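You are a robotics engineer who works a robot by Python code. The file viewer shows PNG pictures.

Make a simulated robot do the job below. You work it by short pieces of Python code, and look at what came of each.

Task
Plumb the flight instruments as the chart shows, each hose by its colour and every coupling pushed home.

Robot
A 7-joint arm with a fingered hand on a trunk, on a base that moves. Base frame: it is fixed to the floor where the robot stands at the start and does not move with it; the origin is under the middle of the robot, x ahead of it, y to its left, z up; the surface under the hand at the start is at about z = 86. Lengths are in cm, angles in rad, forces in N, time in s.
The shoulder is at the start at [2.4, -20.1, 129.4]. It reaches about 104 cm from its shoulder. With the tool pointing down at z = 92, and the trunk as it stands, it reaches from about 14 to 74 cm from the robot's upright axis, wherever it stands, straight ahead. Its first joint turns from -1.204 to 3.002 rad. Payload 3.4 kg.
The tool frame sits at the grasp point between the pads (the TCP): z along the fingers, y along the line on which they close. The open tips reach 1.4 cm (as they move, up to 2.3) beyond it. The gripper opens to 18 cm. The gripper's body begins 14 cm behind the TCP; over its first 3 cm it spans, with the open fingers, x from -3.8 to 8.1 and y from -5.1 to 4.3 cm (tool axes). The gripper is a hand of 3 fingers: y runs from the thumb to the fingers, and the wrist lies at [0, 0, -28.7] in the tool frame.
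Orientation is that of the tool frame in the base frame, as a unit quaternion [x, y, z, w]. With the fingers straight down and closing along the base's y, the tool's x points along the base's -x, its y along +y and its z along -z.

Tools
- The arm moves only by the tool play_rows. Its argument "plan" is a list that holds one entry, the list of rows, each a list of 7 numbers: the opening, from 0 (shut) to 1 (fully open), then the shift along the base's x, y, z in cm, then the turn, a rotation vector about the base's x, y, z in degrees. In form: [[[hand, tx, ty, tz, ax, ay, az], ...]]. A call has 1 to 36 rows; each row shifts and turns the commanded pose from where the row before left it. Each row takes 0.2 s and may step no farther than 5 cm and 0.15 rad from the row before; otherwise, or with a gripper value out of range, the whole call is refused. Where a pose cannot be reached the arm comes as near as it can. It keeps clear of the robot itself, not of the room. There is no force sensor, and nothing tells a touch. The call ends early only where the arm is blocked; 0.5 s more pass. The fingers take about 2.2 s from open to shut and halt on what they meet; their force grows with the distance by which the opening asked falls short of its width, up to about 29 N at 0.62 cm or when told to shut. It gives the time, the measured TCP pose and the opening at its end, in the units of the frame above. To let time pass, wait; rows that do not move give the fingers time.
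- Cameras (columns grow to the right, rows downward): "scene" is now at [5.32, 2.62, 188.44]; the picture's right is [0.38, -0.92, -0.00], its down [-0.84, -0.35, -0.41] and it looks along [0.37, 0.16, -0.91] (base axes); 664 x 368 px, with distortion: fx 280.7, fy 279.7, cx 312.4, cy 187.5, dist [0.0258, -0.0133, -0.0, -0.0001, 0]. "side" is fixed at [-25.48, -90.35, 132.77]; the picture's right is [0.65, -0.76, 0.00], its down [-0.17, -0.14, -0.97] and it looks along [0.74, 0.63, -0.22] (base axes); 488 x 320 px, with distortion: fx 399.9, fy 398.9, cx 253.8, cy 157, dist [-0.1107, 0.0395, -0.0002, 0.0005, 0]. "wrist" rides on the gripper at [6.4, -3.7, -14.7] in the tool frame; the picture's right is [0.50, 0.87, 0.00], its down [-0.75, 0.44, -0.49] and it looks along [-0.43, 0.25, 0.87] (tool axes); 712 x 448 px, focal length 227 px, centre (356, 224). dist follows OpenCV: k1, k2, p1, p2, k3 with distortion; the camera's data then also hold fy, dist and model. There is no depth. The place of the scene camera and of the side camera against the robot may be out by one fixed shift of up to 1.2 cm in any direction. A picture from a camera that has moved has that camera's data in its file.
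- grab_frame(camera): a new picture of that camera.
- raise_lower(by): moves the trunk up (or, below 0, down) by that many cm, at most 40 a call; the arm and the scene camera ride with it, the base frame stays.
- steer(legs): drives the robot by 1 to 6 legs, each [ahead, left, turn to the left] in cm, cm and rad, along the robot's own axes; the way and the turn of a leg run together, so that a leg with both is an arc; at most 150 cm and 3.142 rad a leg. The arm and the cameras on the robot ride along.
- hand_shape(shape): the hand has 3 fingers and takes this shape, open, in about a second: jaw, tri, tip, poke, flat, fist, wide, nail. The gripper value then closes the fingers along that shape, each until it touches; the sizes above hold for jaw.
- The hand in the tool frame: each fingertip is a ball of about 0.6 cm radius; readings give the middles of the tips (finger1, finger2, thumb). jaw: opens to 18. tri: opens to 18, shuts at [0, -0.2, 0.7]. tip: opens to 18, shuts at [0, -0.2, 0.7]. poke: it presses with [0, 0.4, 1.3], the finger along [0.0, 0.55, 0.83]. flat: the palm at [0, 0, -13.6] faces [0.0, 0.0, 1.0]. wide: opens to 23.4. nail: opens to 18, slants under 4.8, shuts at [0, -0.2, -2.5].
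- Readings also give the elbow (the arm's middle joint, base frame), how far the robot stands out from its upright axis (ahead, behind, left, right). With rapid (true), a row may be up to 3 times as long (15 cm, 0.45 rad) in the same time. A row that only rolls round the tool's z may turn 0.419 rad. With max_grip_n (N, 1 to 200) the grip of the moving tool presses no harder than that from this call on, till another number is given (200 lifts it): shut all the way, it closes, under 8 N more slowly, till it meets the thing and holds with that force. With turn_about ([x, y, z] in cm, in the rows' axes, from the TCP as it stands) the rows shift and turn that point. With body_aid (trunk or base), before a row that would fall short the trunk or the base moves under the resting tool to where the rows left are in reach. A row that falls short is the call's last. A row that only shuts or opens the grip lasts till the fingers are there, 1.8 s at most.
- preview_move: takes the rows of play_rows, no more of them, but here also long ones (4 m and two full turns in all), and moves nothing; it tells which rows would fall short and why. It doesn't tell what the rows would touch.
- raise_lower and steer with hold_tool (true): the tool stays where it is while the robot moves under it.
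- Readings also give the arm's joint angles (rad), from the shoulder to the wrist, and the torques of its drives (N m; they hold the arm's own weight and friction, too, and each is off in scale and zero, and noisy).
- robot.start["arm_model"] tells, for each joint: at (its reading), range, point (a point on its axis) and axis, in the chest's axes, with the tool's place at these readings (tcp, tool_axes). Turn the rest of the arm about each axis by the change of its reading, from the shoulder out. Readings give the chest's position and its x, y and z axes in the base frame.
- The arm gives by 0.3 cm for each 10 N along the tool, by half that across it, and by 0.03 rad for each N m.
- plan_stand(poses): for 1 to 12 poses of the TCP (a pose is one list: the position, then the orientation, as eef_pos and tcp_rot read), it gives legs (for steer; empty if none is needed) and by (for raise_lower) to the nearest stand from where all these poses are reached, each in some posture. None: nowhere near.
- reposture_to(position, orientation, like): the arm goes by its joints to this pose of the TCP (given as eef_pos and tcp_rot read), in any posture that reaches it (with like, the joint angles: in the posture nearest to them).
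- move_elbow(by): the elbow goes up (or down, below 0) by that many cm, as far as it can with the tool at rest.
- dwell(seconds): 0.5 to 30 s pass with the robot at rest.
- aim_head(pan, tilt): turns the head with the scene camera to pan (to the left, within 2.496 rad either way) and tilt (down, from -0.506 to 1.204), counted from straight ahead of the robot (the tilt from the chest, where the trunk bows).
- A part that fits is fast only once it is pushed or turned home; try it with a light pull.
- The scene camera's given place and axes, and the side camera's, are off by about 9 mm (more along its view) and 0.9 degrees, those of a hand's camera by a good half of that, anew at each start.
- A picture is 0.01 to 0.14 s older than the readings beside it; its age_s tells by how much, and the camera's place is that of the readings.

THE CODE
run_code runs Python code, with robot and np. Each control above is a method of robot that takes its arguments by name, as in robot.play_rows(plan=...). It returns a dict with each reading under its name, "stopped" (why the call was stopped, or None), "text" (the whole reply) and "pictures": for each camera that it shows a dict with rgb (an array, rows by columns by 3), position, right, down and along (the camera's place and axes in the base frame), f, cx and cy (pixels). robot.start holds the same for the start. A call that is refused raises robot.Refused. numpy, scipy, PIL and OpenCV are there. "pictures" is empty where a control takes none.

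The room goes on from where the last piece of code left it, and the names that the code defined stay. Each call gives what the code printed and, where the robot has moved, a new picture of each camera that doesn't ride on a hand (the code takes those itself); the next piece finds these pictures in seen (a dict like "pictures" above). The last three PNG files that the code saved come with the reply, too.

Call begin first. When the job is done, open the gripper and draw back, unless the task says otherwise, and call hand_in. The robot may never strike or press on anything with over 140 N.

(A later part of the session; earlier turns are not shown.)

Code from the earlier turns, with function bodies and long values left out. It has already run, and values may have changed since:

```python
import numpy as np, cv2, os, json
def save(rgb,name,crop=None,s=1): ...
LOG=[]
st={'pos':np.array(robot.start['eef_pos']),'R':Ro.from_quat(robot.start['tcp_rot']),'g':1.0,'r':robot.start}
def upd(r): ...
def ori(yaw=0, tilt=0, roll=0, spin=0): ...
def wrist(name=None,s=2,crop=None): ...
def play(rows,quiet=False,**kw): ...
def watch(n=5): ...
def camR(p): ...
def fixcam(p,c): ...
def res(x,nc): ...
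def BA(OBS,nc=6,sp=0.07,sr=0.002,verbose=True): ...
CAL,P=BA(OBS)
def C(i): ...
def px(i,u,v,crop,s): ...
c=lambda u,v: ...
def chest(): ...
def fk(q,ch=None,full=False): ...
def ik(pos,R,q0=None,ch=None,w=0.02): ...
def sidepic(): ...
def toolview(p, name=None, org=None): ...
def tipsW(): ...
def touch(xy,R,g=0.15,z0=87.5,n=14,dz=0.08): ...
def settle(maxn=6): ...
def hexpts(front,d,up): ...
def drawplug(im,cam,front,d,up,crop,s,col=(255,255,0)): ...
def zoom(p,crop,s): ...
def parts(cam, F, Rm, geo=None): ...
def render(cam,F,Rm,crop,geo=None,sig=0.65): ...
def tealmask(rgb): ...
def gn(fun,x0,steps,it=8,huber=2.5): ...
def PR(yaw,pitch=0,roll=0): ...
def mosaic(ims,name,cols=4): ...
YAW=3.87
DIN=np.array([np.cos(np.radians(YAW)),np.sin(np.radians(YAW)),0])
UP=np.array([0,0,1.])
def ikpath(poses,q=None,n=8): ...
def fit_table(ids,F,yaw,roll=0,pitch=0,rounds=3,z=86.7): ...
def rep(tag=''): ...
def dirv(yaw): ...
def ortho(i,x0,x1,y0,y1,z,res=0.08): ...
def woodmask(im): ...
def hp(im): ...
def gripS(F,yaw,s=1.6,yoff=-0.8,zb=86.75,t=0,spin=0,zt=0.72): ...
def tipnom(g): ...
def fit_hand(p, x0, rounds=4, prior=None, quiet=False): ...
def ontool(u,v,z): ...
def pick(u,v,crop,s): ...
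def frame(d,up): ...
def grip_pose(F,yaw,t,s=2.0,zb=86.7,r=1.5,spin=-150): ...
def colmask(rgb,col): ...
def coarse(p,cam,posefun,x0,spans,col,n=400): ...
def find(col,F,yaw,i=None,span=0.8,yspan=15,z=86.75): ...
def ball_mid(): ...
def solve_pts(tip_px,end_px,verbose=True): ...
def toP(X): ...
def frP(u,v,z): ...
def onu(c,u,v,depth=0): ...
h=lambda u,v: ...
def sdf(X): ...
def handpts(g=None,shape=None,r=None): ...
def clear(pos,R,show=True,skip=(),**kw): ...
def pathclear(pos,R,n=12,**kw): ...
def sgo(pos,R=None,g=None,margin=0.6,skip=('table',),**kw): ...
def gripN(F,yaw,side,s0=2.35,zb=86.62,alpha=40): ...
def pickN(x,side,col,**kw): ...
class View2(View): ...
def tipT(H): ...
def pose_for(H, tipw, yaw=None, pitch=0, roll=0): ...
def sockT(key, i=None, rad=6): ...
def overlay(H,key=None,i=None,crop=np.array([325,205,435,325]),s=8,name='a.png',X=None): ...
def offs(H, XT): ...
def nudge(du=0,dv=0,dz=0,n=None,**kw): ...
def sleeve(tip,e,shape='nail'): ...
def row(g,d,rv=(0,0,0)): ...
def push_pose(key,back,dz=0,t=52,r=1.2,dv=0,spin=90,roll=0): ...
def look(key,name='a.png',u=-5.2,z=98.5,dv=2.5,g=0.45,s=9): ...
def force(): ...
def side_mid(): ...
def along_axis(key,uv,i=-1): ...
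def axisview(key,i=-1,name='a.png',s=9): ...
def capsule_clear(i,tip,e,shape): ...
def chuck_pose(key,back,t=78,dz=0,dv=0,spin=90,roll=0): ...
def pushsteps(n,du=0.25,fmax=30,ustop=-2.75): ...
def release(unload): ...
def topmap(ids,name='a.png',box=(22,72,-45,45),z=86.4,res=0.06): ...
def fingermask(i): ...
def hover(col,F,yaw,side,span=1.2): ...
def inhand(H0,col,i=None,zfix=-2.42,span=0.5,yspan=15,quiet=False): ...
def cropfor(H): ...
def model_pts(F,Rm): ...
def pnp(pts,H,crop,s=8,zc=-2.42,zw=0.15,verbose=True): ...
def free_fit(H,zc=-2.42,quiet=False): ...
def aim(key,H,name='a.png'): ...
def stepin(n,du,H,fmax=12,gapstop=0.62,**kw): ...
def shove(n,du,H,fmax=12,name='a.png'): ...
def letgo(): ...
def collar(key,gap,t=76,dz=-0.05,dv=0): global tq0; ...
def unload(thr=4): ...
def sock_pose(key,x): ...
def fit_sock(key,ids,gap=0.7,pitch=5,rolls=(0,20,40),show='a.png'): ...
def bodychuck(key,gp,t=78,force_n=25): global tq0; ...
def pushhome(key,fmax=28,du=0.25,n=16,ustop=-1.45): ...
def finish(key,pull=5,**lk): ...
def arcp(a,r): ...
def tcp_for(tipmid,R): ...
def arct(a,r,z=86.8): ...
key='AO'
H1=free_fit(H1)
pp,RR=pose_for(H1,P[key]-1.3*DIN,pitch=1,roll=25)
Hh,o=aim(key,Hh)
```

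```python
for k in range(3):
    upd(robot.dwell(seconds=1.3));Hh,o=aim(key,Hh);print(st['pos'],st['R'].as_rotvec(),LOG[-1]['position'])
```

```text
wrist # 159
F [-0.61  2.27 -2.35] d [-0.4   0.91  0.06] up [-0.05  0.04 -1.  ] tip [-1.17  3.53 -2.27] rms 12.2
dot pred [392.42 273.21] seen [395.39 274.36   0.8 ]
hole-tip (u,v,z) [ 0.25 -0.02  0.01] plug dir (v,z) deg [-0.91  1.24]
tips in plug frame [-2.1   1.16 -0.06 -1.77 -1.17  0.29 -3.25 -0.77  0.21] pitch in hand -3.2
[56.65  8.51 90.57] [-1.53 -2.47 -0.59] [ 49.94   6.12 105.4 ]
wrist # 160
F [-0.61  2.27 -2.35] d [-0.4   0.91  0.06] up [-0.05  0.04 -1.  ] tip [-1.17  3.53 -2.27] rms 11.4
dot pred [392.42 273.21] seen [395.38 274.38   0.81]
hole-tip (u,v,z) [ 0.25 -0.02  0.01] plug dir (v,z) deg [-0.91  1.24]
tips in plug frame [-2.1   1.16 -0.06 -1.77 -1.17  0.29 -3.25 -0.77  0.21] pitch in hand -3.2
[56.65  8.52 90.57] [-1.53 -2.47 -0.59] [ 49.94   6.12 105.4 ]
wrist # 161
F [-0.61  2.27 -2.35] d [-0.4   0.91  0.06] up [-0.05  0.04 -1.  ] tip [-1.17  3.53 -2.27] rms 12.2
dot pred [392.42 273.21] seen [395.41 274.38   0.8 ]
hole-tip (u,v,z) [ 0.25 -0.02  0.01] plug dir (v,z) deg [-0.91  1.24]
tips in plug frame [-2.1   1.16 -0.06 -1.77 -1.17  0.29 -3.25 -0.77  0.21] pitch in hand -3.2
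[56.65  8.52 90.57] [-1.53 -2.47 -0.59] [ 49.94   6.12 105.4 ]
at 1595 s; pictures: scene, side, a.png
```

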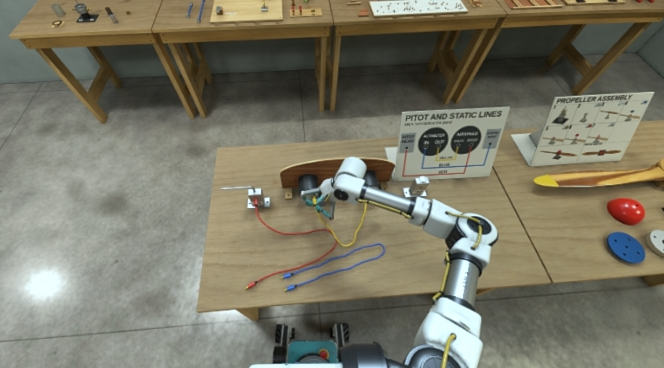

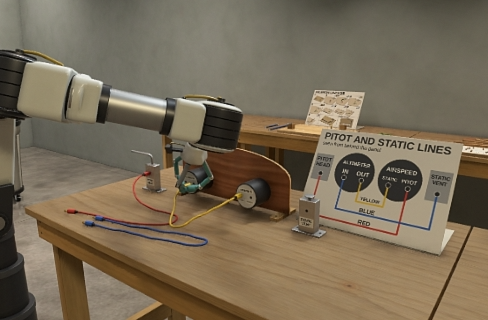

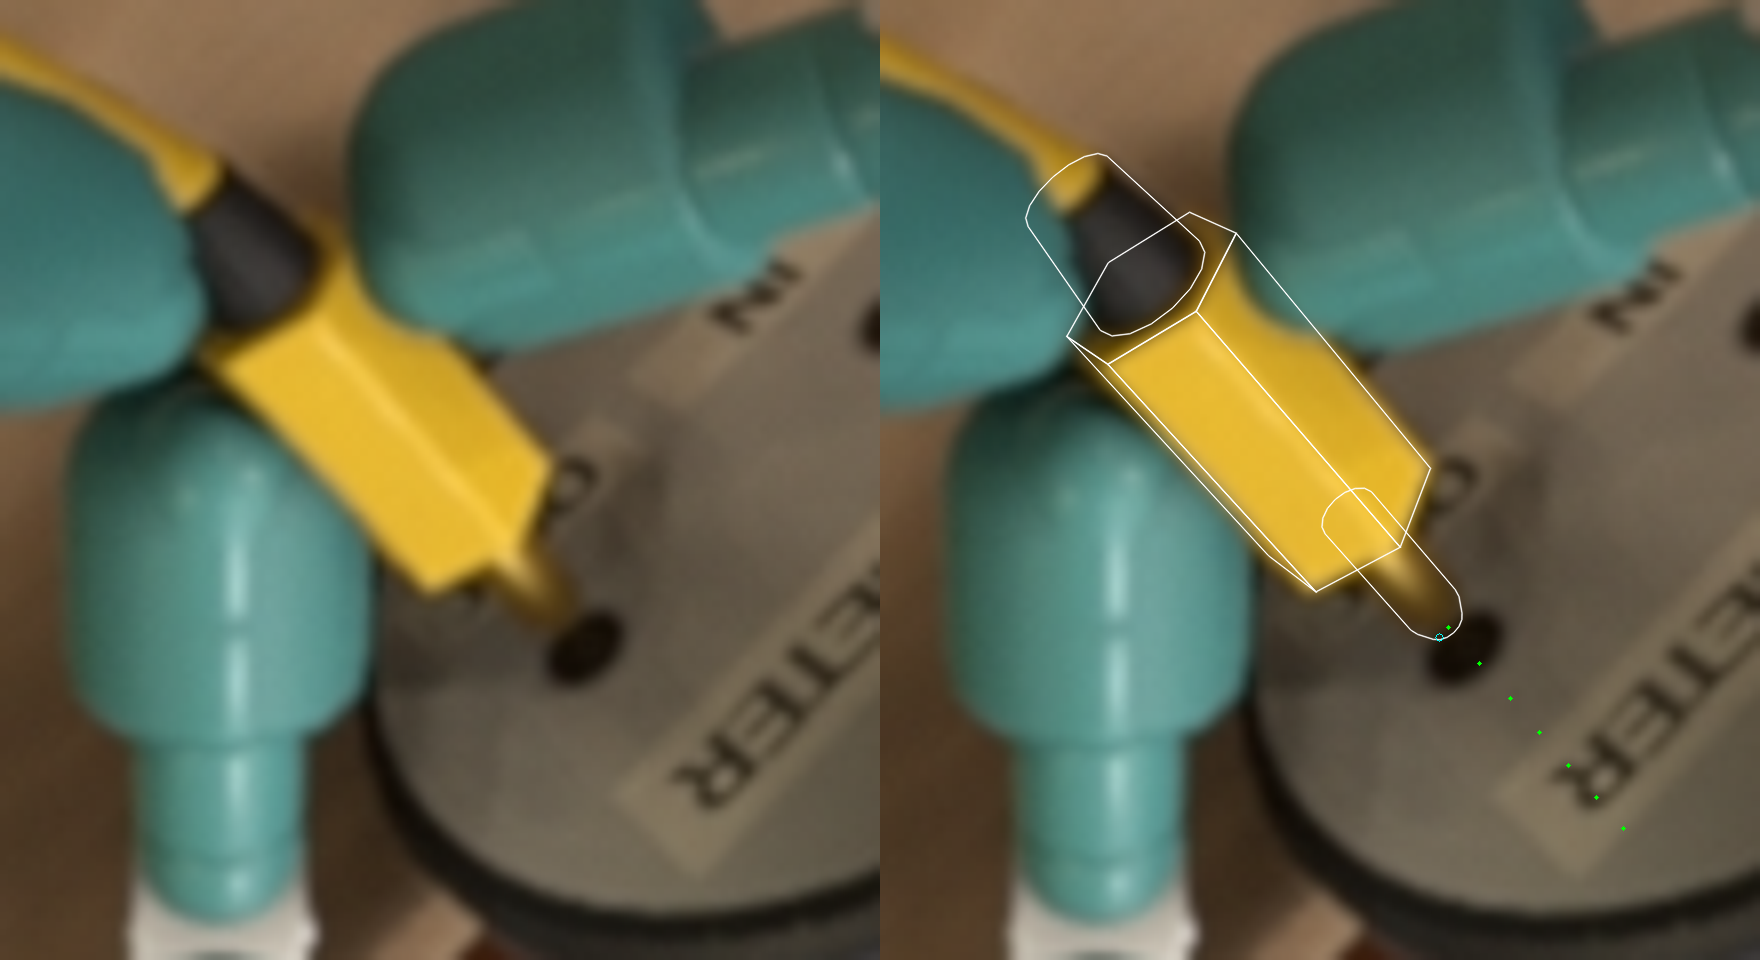

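```python
tq0=np.array(st['r']['joint torques']);Hn=stepin(4,0.27,Hh,fmax=5)
```

```text
wrist # 162
0 gap 1.59 shift [0. 0. 0.] F [0.25 0.29 0.38] w 1.33 [ 1.3   0.82 -2.43 -0.98  0.2  -2.71 -0.02 -1.   -2.72]
wrist # 163
1 gap 1.29 shift [0.01 0.01 0.01] F [ 0.51  0.4  -0.77] w 1.33 [ 1.3   0.82 -2.43 -0.98  0.2  -2.71 -0.02 -1.   -2.72]
wrist # 164
2 gap 1.07 shift [0.01 0.   0.06] F [ 0.68  0.74 -0.36] w 1.33 [ 1.3   0.82 -2.43 -0.98  0.2  -2.71 -0.02 -1.   -2.72]
wrist # 165
3 gap 1.13 shift [-0.07 -0.    0.02] F [ 3.16  0.91 -0.55] w 1.31 [ 1.37  0.65 -2.41 -0.93  0.22 -2.69 -0.02 -1.   -2.72]
at 1605 s; pictures: scene, side, a.png
```

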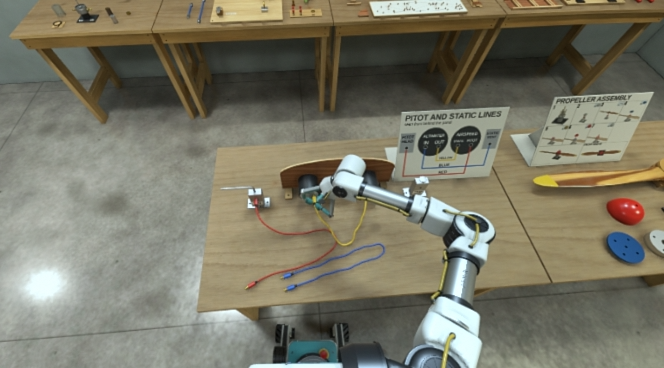

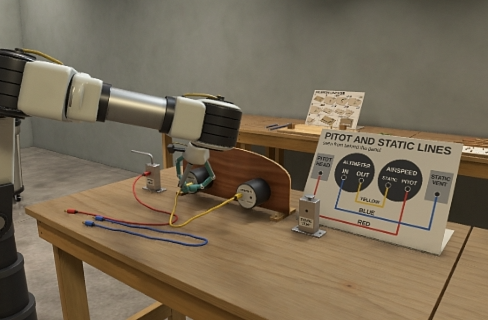

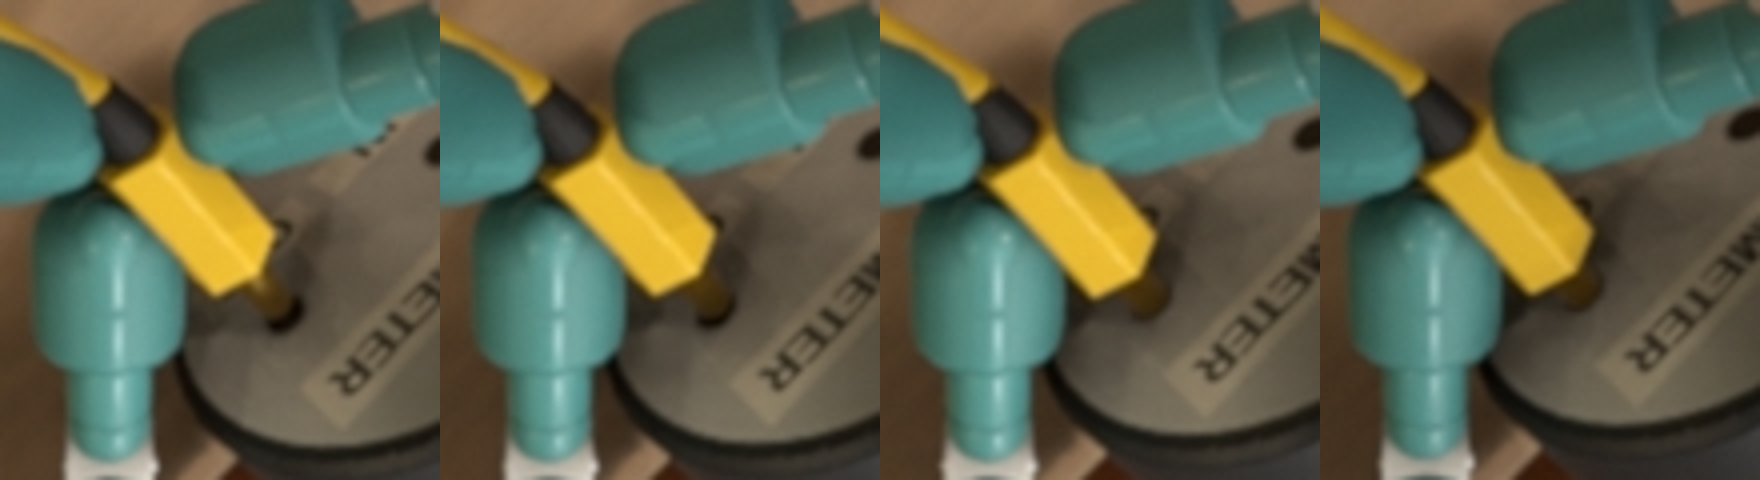

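```python
shove(6,0.25,Hh,fmax=11.5)
```

```text
wrist # 166
0 nominal gap 0.74 F [4.19 0.26 0.66] w 1.29 tips u [-3.06 -2.53 -4.  ] [ 1.45  0.64 -2.41 -0.93  0.22 -2.69 -0.02 -1.   -2.72]
wrist # 167
1 nominal gap 0.35 F [4.04 0.28 0.14] w 1.25 tips u [-2.66 -2.13 -3.61] [ 1.45  0.64 -2.41 -0.93  0.22 -2.69 -0.02 -1.   -2.72]
wrist # 168
2 nominal gap 0.35 F [ 5.58  0.74 -0.63] w 1.17 tips u [-2.66 -2.23 -3.7 ] [ 1.45  0.64 -2.41 -0.86  0.14 -2.62 -0.04 -1.12 -2.58]
wrist # 169
3 nominal gap 0.23 F [8.43 0.49 0.54] w 1.15 tips u [-2.55 -2.12 -3.58] [ 1.45  0.64 -2.41 -0.83  0.14 -2.62 -0.04 -1.12 -2.58]
wrist # 170
4 nominal gap 0.08 F [9.57 1.12 0.95] w 1.24 tips u [-2.6  -2.1  -3.41] [ 1.4   0.39 -2.4  -0.85  0.   -2.73 -0.05 -1.09 -2.74]
wrist # 171
5 nominal gap -0.02 F [11.74  1.28  0.57] w 1.25 tips u [-2.5  -2.   -3.42] [ 1.4   0.39 -2.4  -0.85  0.   -2.73 -0.04 -1.21 -2.69]
at 1623 s; pictures: scene, side, a.png
```

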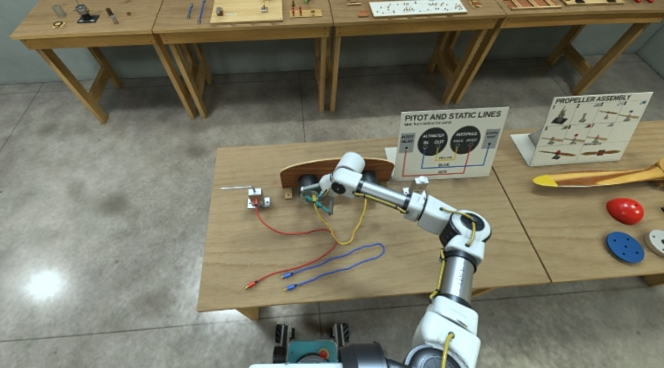

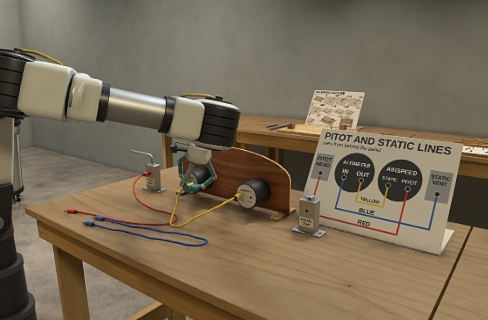

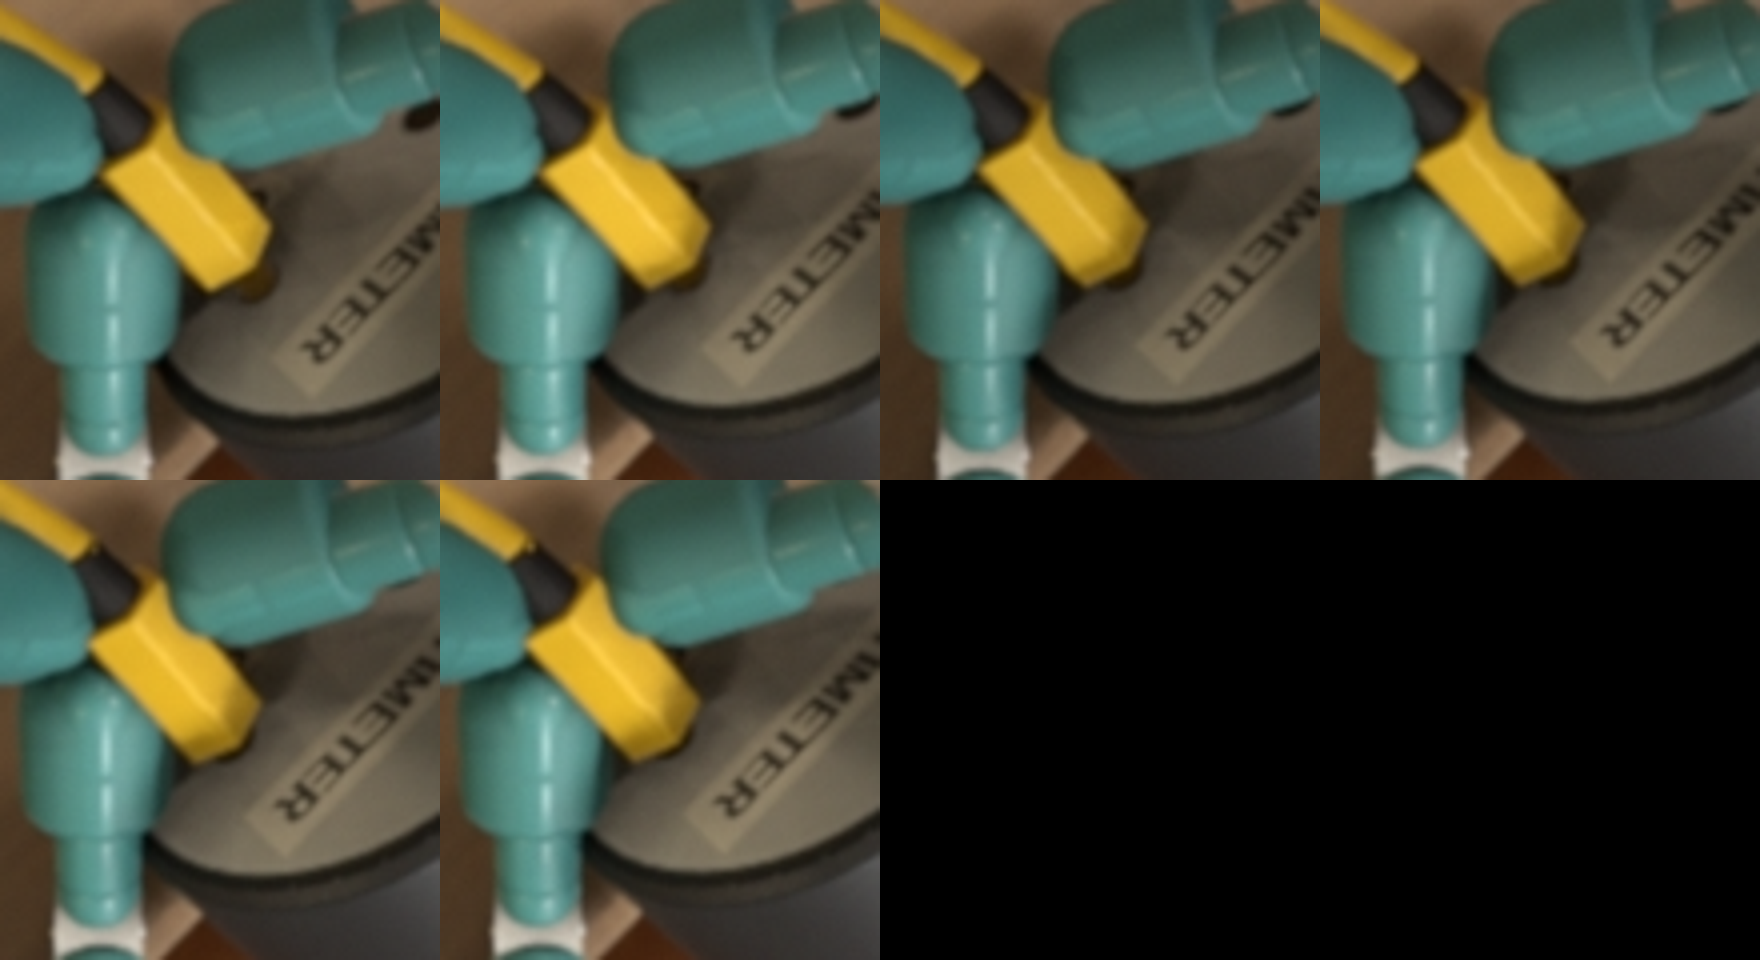

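```python
letgo();save(LOG[-1]['rgb'],'w.png',s=2)
v=toP(P[key])[1]
sgo(frP(-12,v,100),ori(YAW,10,0,0),g=0.2,astep=0.1);sgo(frP(-12,v,101),ori(YAW,10,0,40),g=0.2,astep=0.12,quiet=True)
upd(robot.hand_shape(shape='jaw'));play([row(0.3,[0,0,0])]*2,quiet=True,max_grip_n=20);settle()
look(key,u=-6,z=101,dv=2.0,g=0.3)
```

```text
unloaded [-0.47  0.19  0.73]
free [ 1.31  1.11 -3.15]
wrist # 172
t 1645.6 pos [ 48.88   7.26 100.19] err [0.11 0.06 0.19] [ 0.21 -0.1   0.29] w 3.63 q [ 1.59  0.56 -1.63  2.17  1.36 -1.52 -0.03] settle 1
t 1661.5 pos [ 54.75   9.66 100.99] err [ 0.13  0.06 -0.01] [ 0.25 -0.23 -0.06] w 5.42 q [ 1.69  0.4  -1.64  1.77  1.65 -1.52 -1.85] settle 6
wrist # 173
camera at [ -2.6    5.92 114.58]
at 1662 s; pictures: scene, side, w.png, a.png
```

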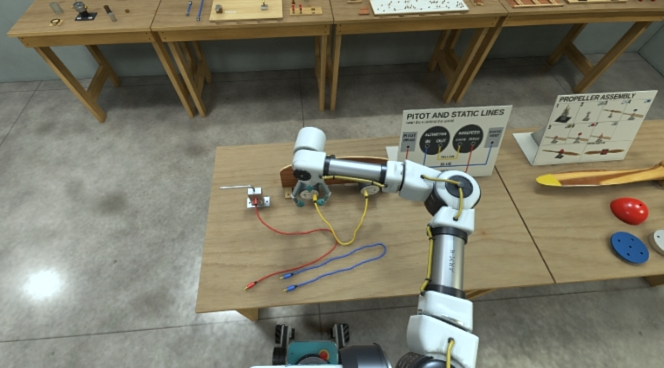

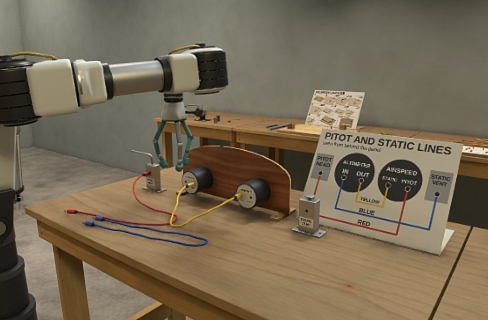

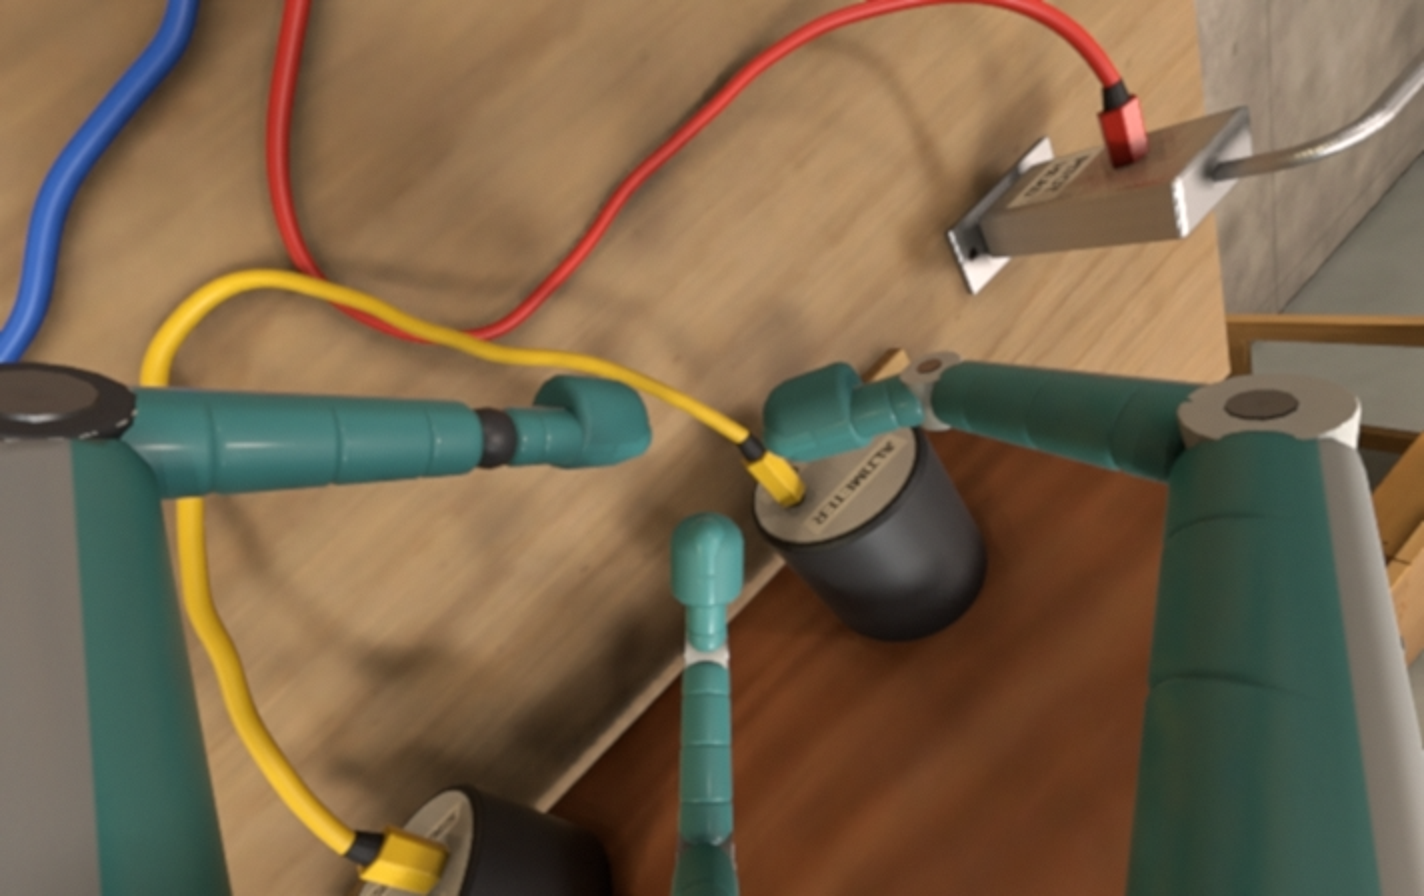

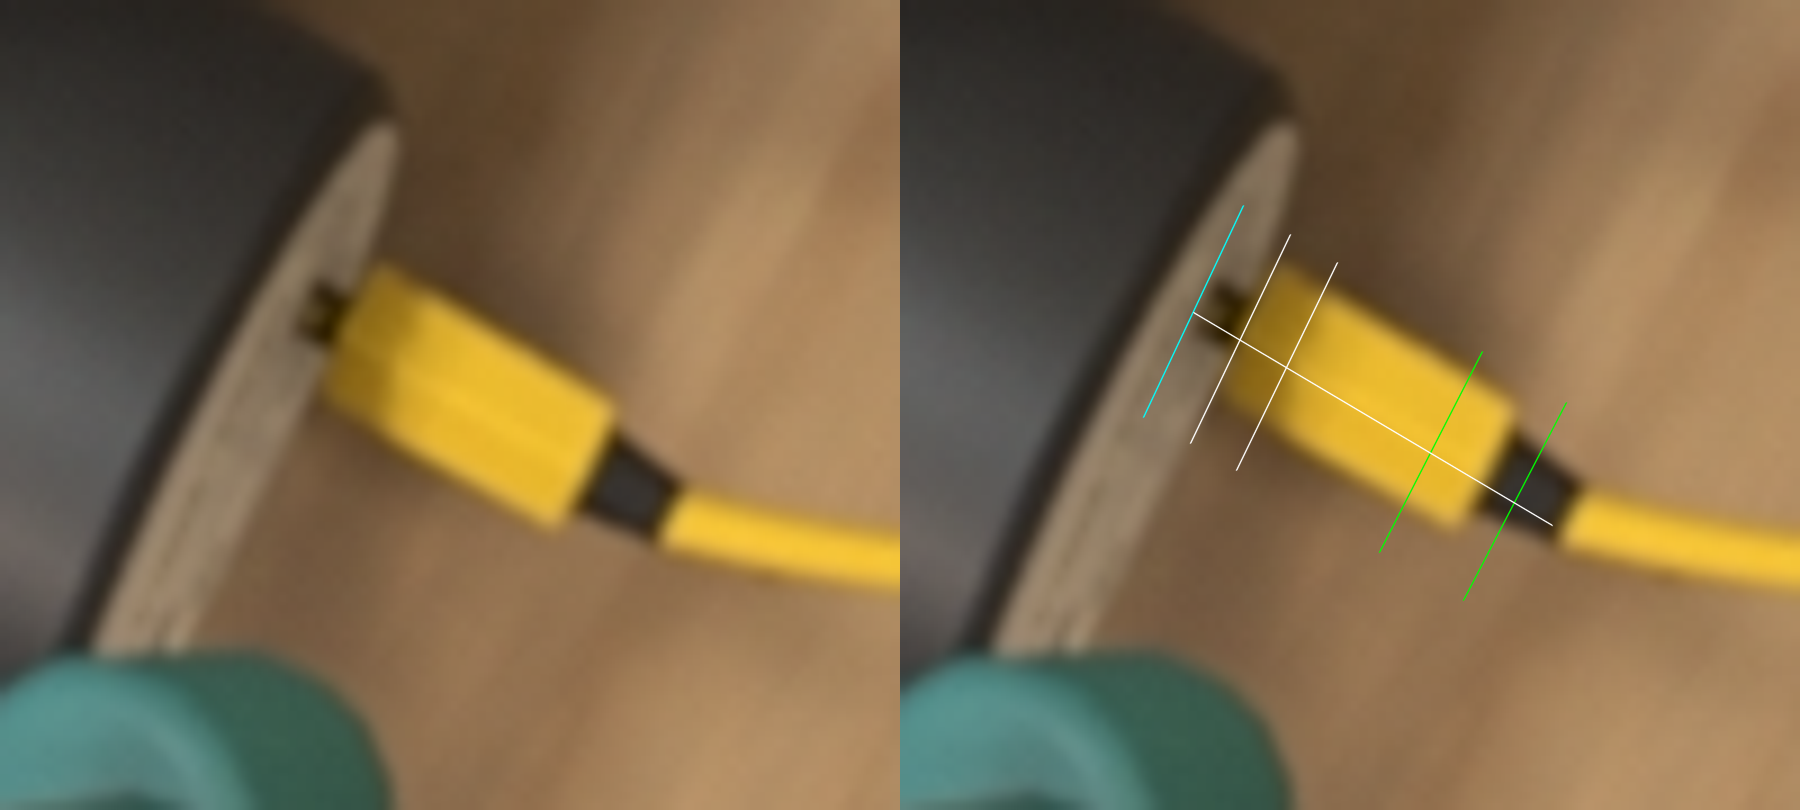

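```python
def approach(key,gap,t=76,pitch=3):
    il=len(LOG)-1
    pp,RR=chuck_pose(key,gap+5,dz=6,t=45);sgo(pp,RR,g=0.2,quiet=True)
    pp,RR=chuck_pose(key,gap+3.7,dz=3.0,t=t);ikpath([('p',pp,RR)]);sgo(pp,RR,g=0.2,step=1.2,astep=0.06)
    print('elbow',st['r']['elbow']);wrist()
    pp,RR=chuck_pose(key,gap+3.5,dz=0.1,t=t);sgo(pp,RR,g=0.2,step=0.7,fix=1);wrist()
    return fit_sock(key,[il,len(LOG)-2,len(LOG)-1],gap=gap,pitch=pitch)
Fs,Rs=approach(key,0.55)
```

```text
p [ 1.33  0.48 -2.27  2.1  -0.36 -1.67 -1.01] err 0.0 elbow [ 34.09 -26.95 117.08] wrist [ 28.     5.79 103.19]
t 1675.6 pos [55.84  7.76 96.25] err [0.04 0.09 0.01] [-0.22  0.24  0.08] w 3.68 q [ 1.23  0.53 -2.15  2.11 -0.41 -1.64 -1.12] settle 5
elbow [32.4, -27.83, 113.98]
wrist # 174
t 1681.3 pos [55.97  7.75 93.44] err [-0.03  0.06  0.1 ] [0.36 0.15 0.01] w 3.68 q [ 1.19  0.52 -2.16  2.04 -0.45 -1.62 -1.08] settle 2
wrist # 175
AO gap,roll,yaw,pitch [ 0.63 37.21  1.02  0.88] 1.232 grip point [-2.52 10.07 93.02] socket [ 0.   10.12 93.06]
at 1681 s; pictures: scene, side, a.png
```

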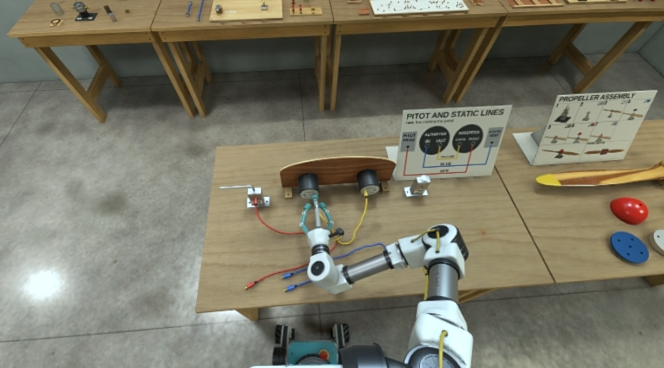

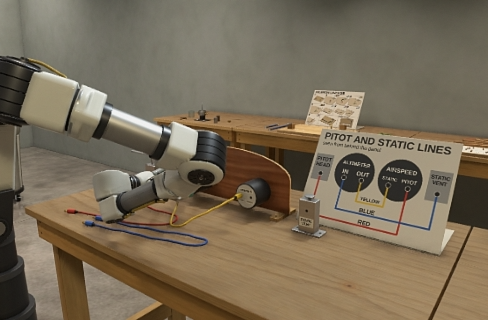

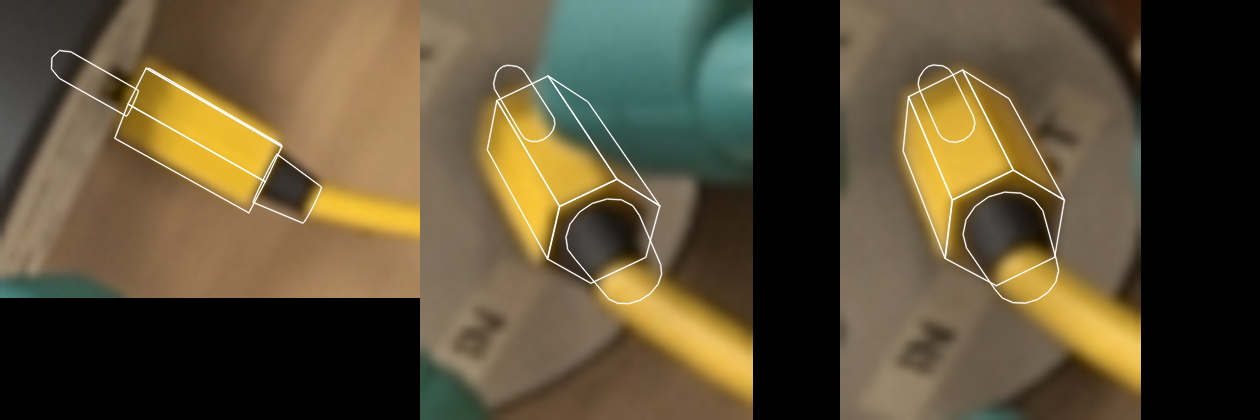

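```python
bodychuck(key,[-2.6,10.07,93.02])
```

```text
t 1689.5 pos [57.44  7.63 93.09] err [-0.01 -0.11 -0.08] [ 0.06 -0.05 -0.07] w 3.68 q [ 1.18  0.51 -2.16  1.98 -0.48 -1.59 -1.06] settle 4
wrist # 176
closed w 1.26 tips [ 0.51  0.4   0.62 -1.25  0.56  0.68 -0.08 -0.83  0.53] z [92.55 92.38 93.77] pos [57.57  7.6  93.07] tq [16.07 -2.1   6.96  5.16 -1.15  0.1   0.05]
[[-2.67  9.41 92.55]
 [-2.64 11.17 92.38]
 [-2.5  10.   93.77]] mid [-2.6 10.2 92.9] [-0.46  2.33 -0.14]
wrist # 177
at 1697 s; pictures: scene, side, b.png
```

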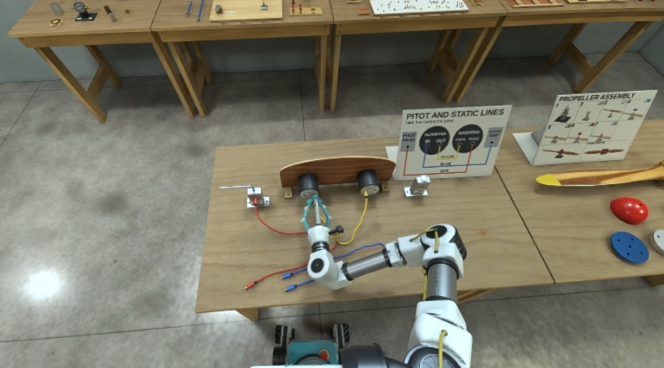

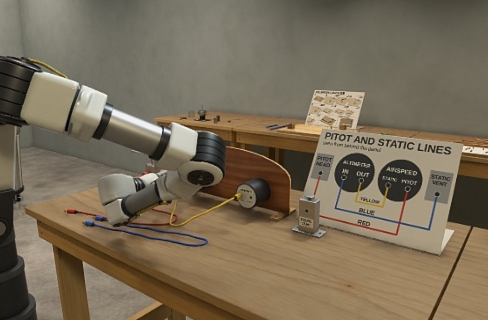

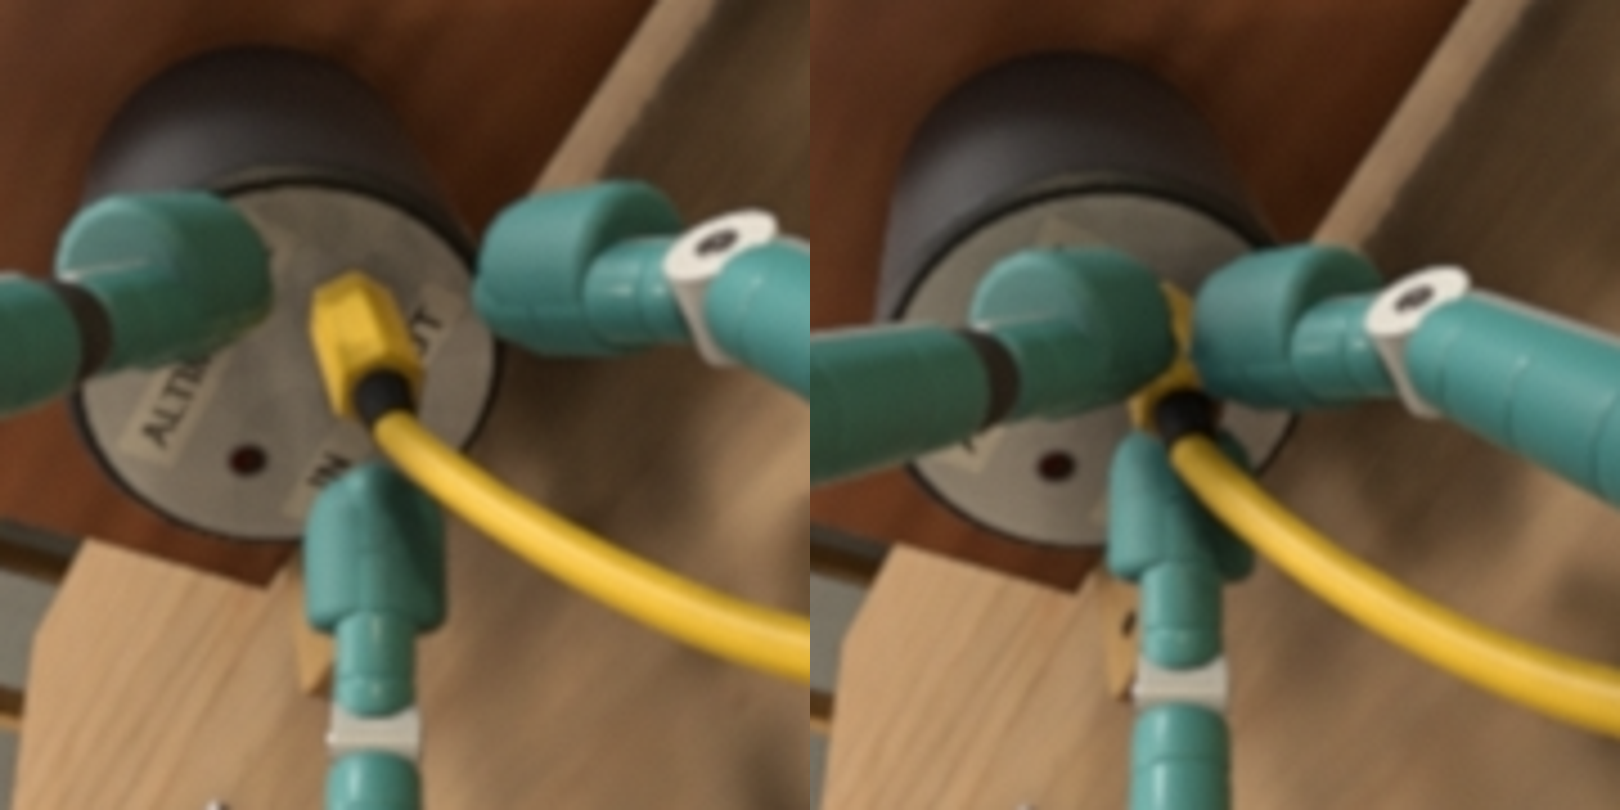

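```python
pushhome(key)
```

```text
level [-2.72 10.   92.99] [-0.89  1.69  0.59]
wrist # 178
0 mid [-2.67  9.99 93.  ] F [1.28 2.41 0.73] w 1.23 [ 0.65  0.4   0.57 -1.2   0.74  0.65 -0.04 -0.82  0.55]
wrist # 179
1 mid [-2.64 10.06 92.97] F [7.15 3.32 0.48] w 1.25 [ 0.58  0.53  0.63 -1.2   0.74  0.65 -0.1  -0.79  0.5 ]
wrist # 180
2 mid [-2.6  10.12 92.92] F [11.57  4.42 -0.39] w 1.24 [ 0.42  0.5   0.58 -1.2   0.74  0.65 -0.03 -0.67  0.47]
wrist # 181
3 mid [-2.59 10.13 93.01] F [14.03  4.46  0.75] w 1.31 [ 0.52  0.63  0.56 -1.19  0.8   0.6  -0.03 -0.67  0.47]
wrist # 182
4 mid [-2.14 10.05 93.01] F [16.12  5.76  0.74] w 1.33 [ 0.52  0.63  0.56 -1.19  0.8   0.6  -0.03 -0.67  0.47]
wrist # 183
5 mid [-2.05 10.18 93.06] F [17.69  5.82  1.03] w 1.33 [ 0.52  0.63  0.56 -1.19  0.8   0.6  -0.03 -0.67  0.47]
wrist # 184
6 mid [-1.92 10.04 92.94] F [19.54  6.62 -0.43] w 1.44 [ 0.52  0.42  0.55 -1.11  0.95  0.64 -0.08 -0.48  0.42]
wrist # 185
7 mid [-1.85  9.54 93.71] F [13.71 -5.92 -3.77] w 0.72 [ 0.66 -0.72  0.36  2.19  1.02 -0.46 -0.02 -0.09  0.19]
wrist # 186
8 mid [-1.84  9.67 93.91] F [14.54 -6.47 -9.14] w 0.38 [ 0.37 -1.09  0.36  2.54  0.95 -0.59  0.03  0.26 -0.03]
at 1738 s; pictures: scene, side, a.png
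```

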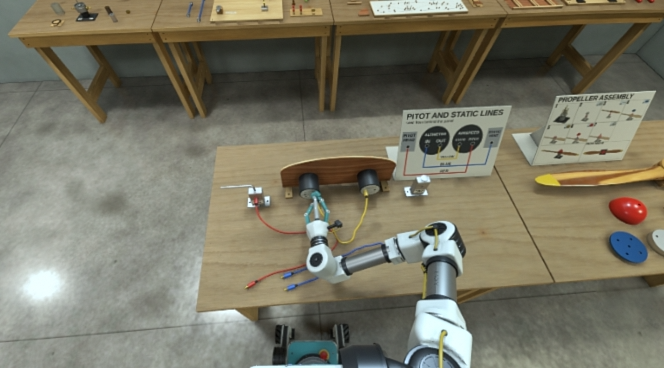

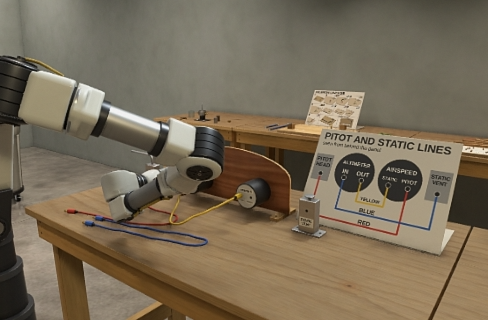

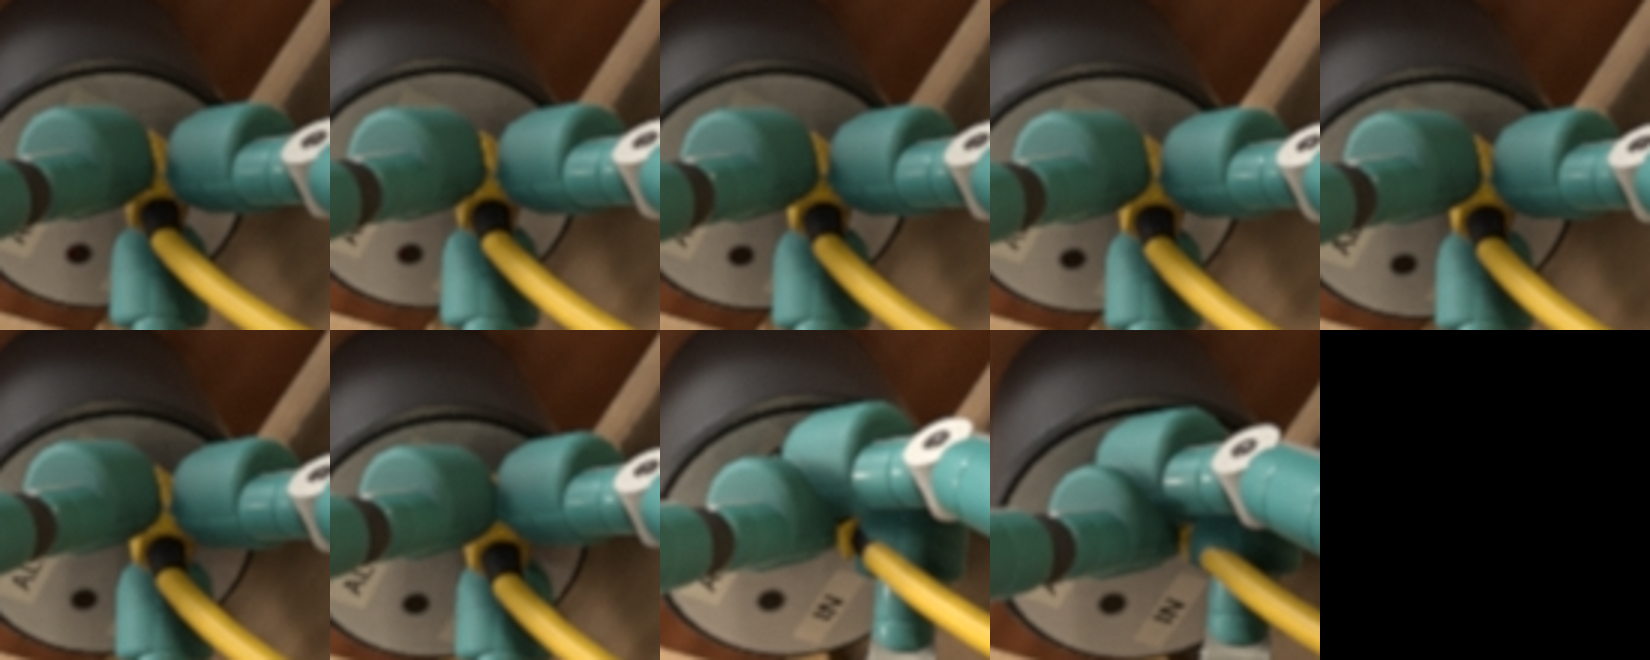

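```python
nudge(-0.45,0.15,0.2);print(force());play([row(0.2,[0,0,0])]*2,quiet=True,max_grip_n=10);settle();rep();print(force(),toP(tipsW()));p=wrist();save(zoom(p,np.array([270,130,450,310]),4.5),'b.png')
```

```text
[ 6.37 -5.42 -6.8 ]
 w 3.64 tips [ 2.08  1.19  0.6  -2.14  1.2   0.76 -0.05 -2.44  0.72] z [92.3  92.26 95.83] pos [58.88  8.1  93.59] tq [19.81 -0.16 10.18  2.32 -0.84 -0.74 -0.08]
[8.94 0.41 0.42] [[-1.5   8.26 92.3 ]
 [-1.35 12.48 92.26]
 [-0.64 10.38 95.83]]
wrist # 187
at 1749 s; pictures: scene, side, b.png
```

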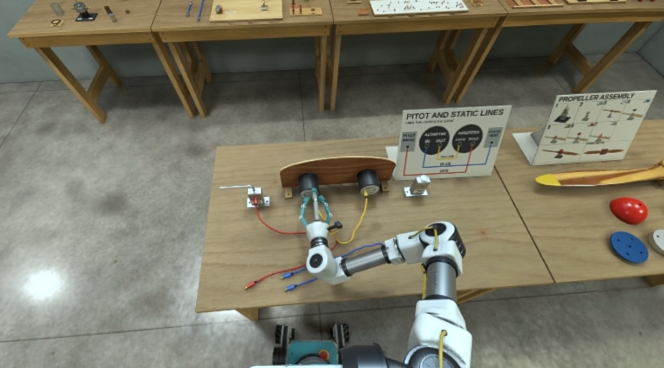

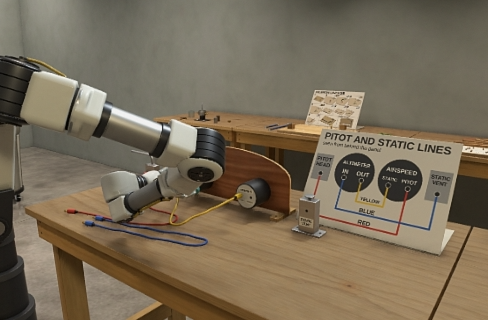

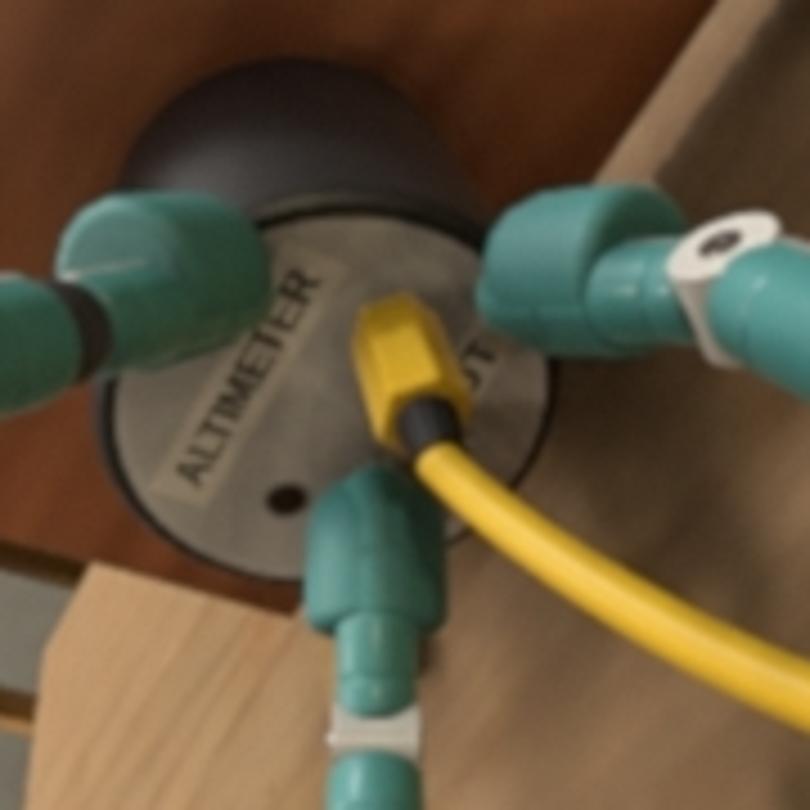

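```python
nudge(-1.5,0,0,n=4);print(force())
def away(key,**lk):
    play([row(0.2,-0.2*DIN+0.3*UP)]*2+[row(0.2,-0.4*DIN+0.7*UP)]*6,quiet=True);settle()
    v=toP(P[key])[1]
    sgo(frP(-9,v,101),ori(YAW,35,0,90),g=0.2,quiet=True)
    look(key,u=-6.0,z=101,dv=2.0,g=0.3,**lk)
away(key)
```

```text
[ 1.3   0.44 -0.07]
t 1768.6 pos [ 54.59   9.73 101.09] err [-0.03  0.13  0.09] [-0.01  0.32  0.26] w 5.31 q [ 1.57  0.39 -1.5   1.76  1.56 -1.64 -1.85] settle 5
wrist # 188
camera at [ -2.62   6.18 114.73]
at 1769 s; pictures: scene, side, a.png
```

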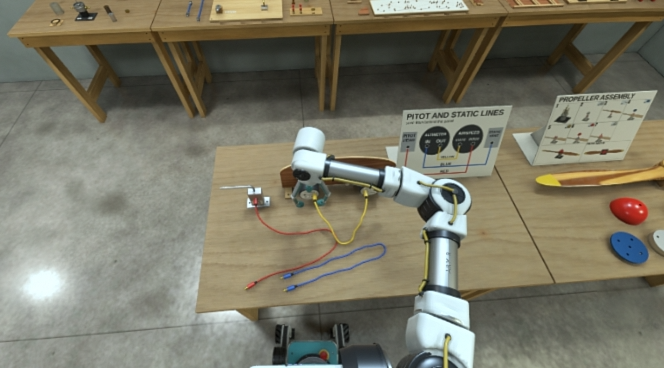

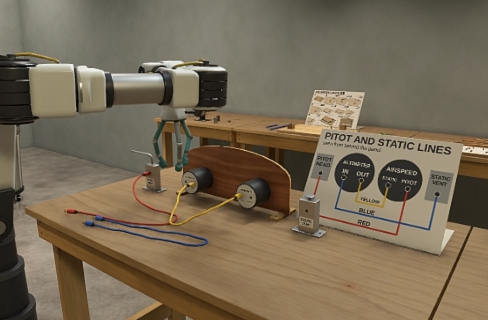

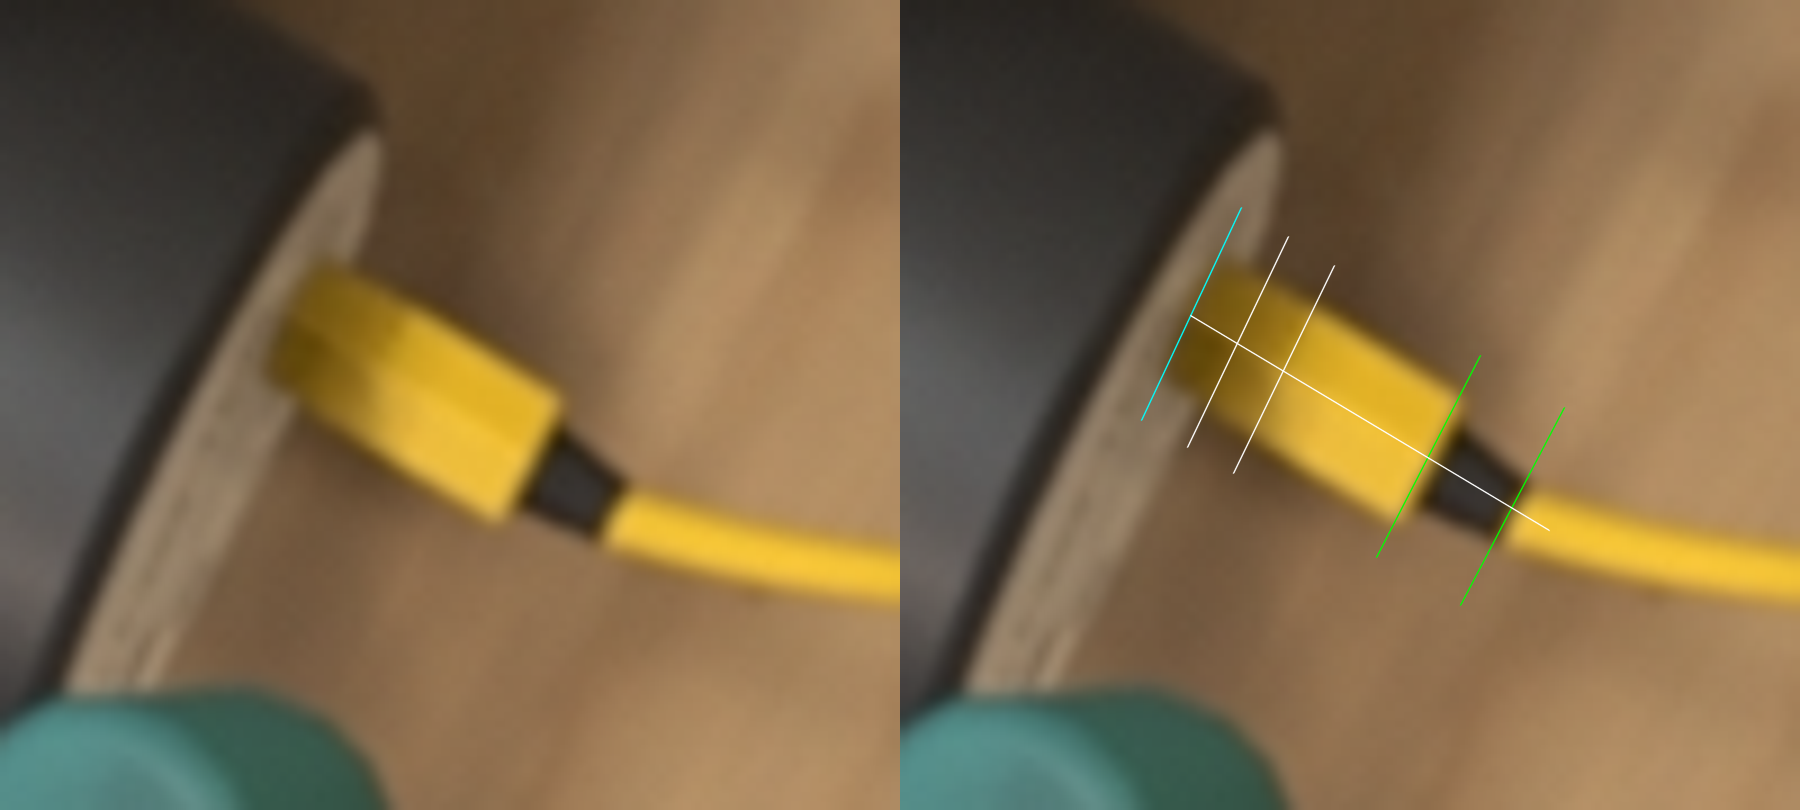

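```python
Fs,Rs=approach(key,0.03,pitch=0)
```

```text
p [ 1.2   0.54 -2.11  2.08 -0.43 -1.61 -1.14] err 0.0 elbow [ 31.79 -28.59 113.4 ] wrist [ 28.52   5.82 103.19]
t 1778.7 pos [56.36  7.8  96.28] err [0.04 0.09 0.04] [ 0.11  0.25 -0.08] w 3.55 q [ 1.21  0.54 -2.11  2.09 -0.42 -1.62 -1.14] settle 2
elbow [31.96, -28.08, 113.57]
wrist # 189
t 1786.4 pos [56.53  7.77 93.29] err [ 0.01  0.05 -0.05] [ 0.06 -0.27 -0.12] w 3.55 q [ 1.16  0.52 -2.13  2.01 -0.47 -1.59 -1.09] settle 4
wrist # 190
AO gap,roll,yaw,pitch [ 0.14 43.15 -0.03 -0.94] 1.275 grip point [-2.03 10.12 93.1 ] socket [ 0.   10.12 93.06]
at 1786 s; pictures: scene, side, a.png
```

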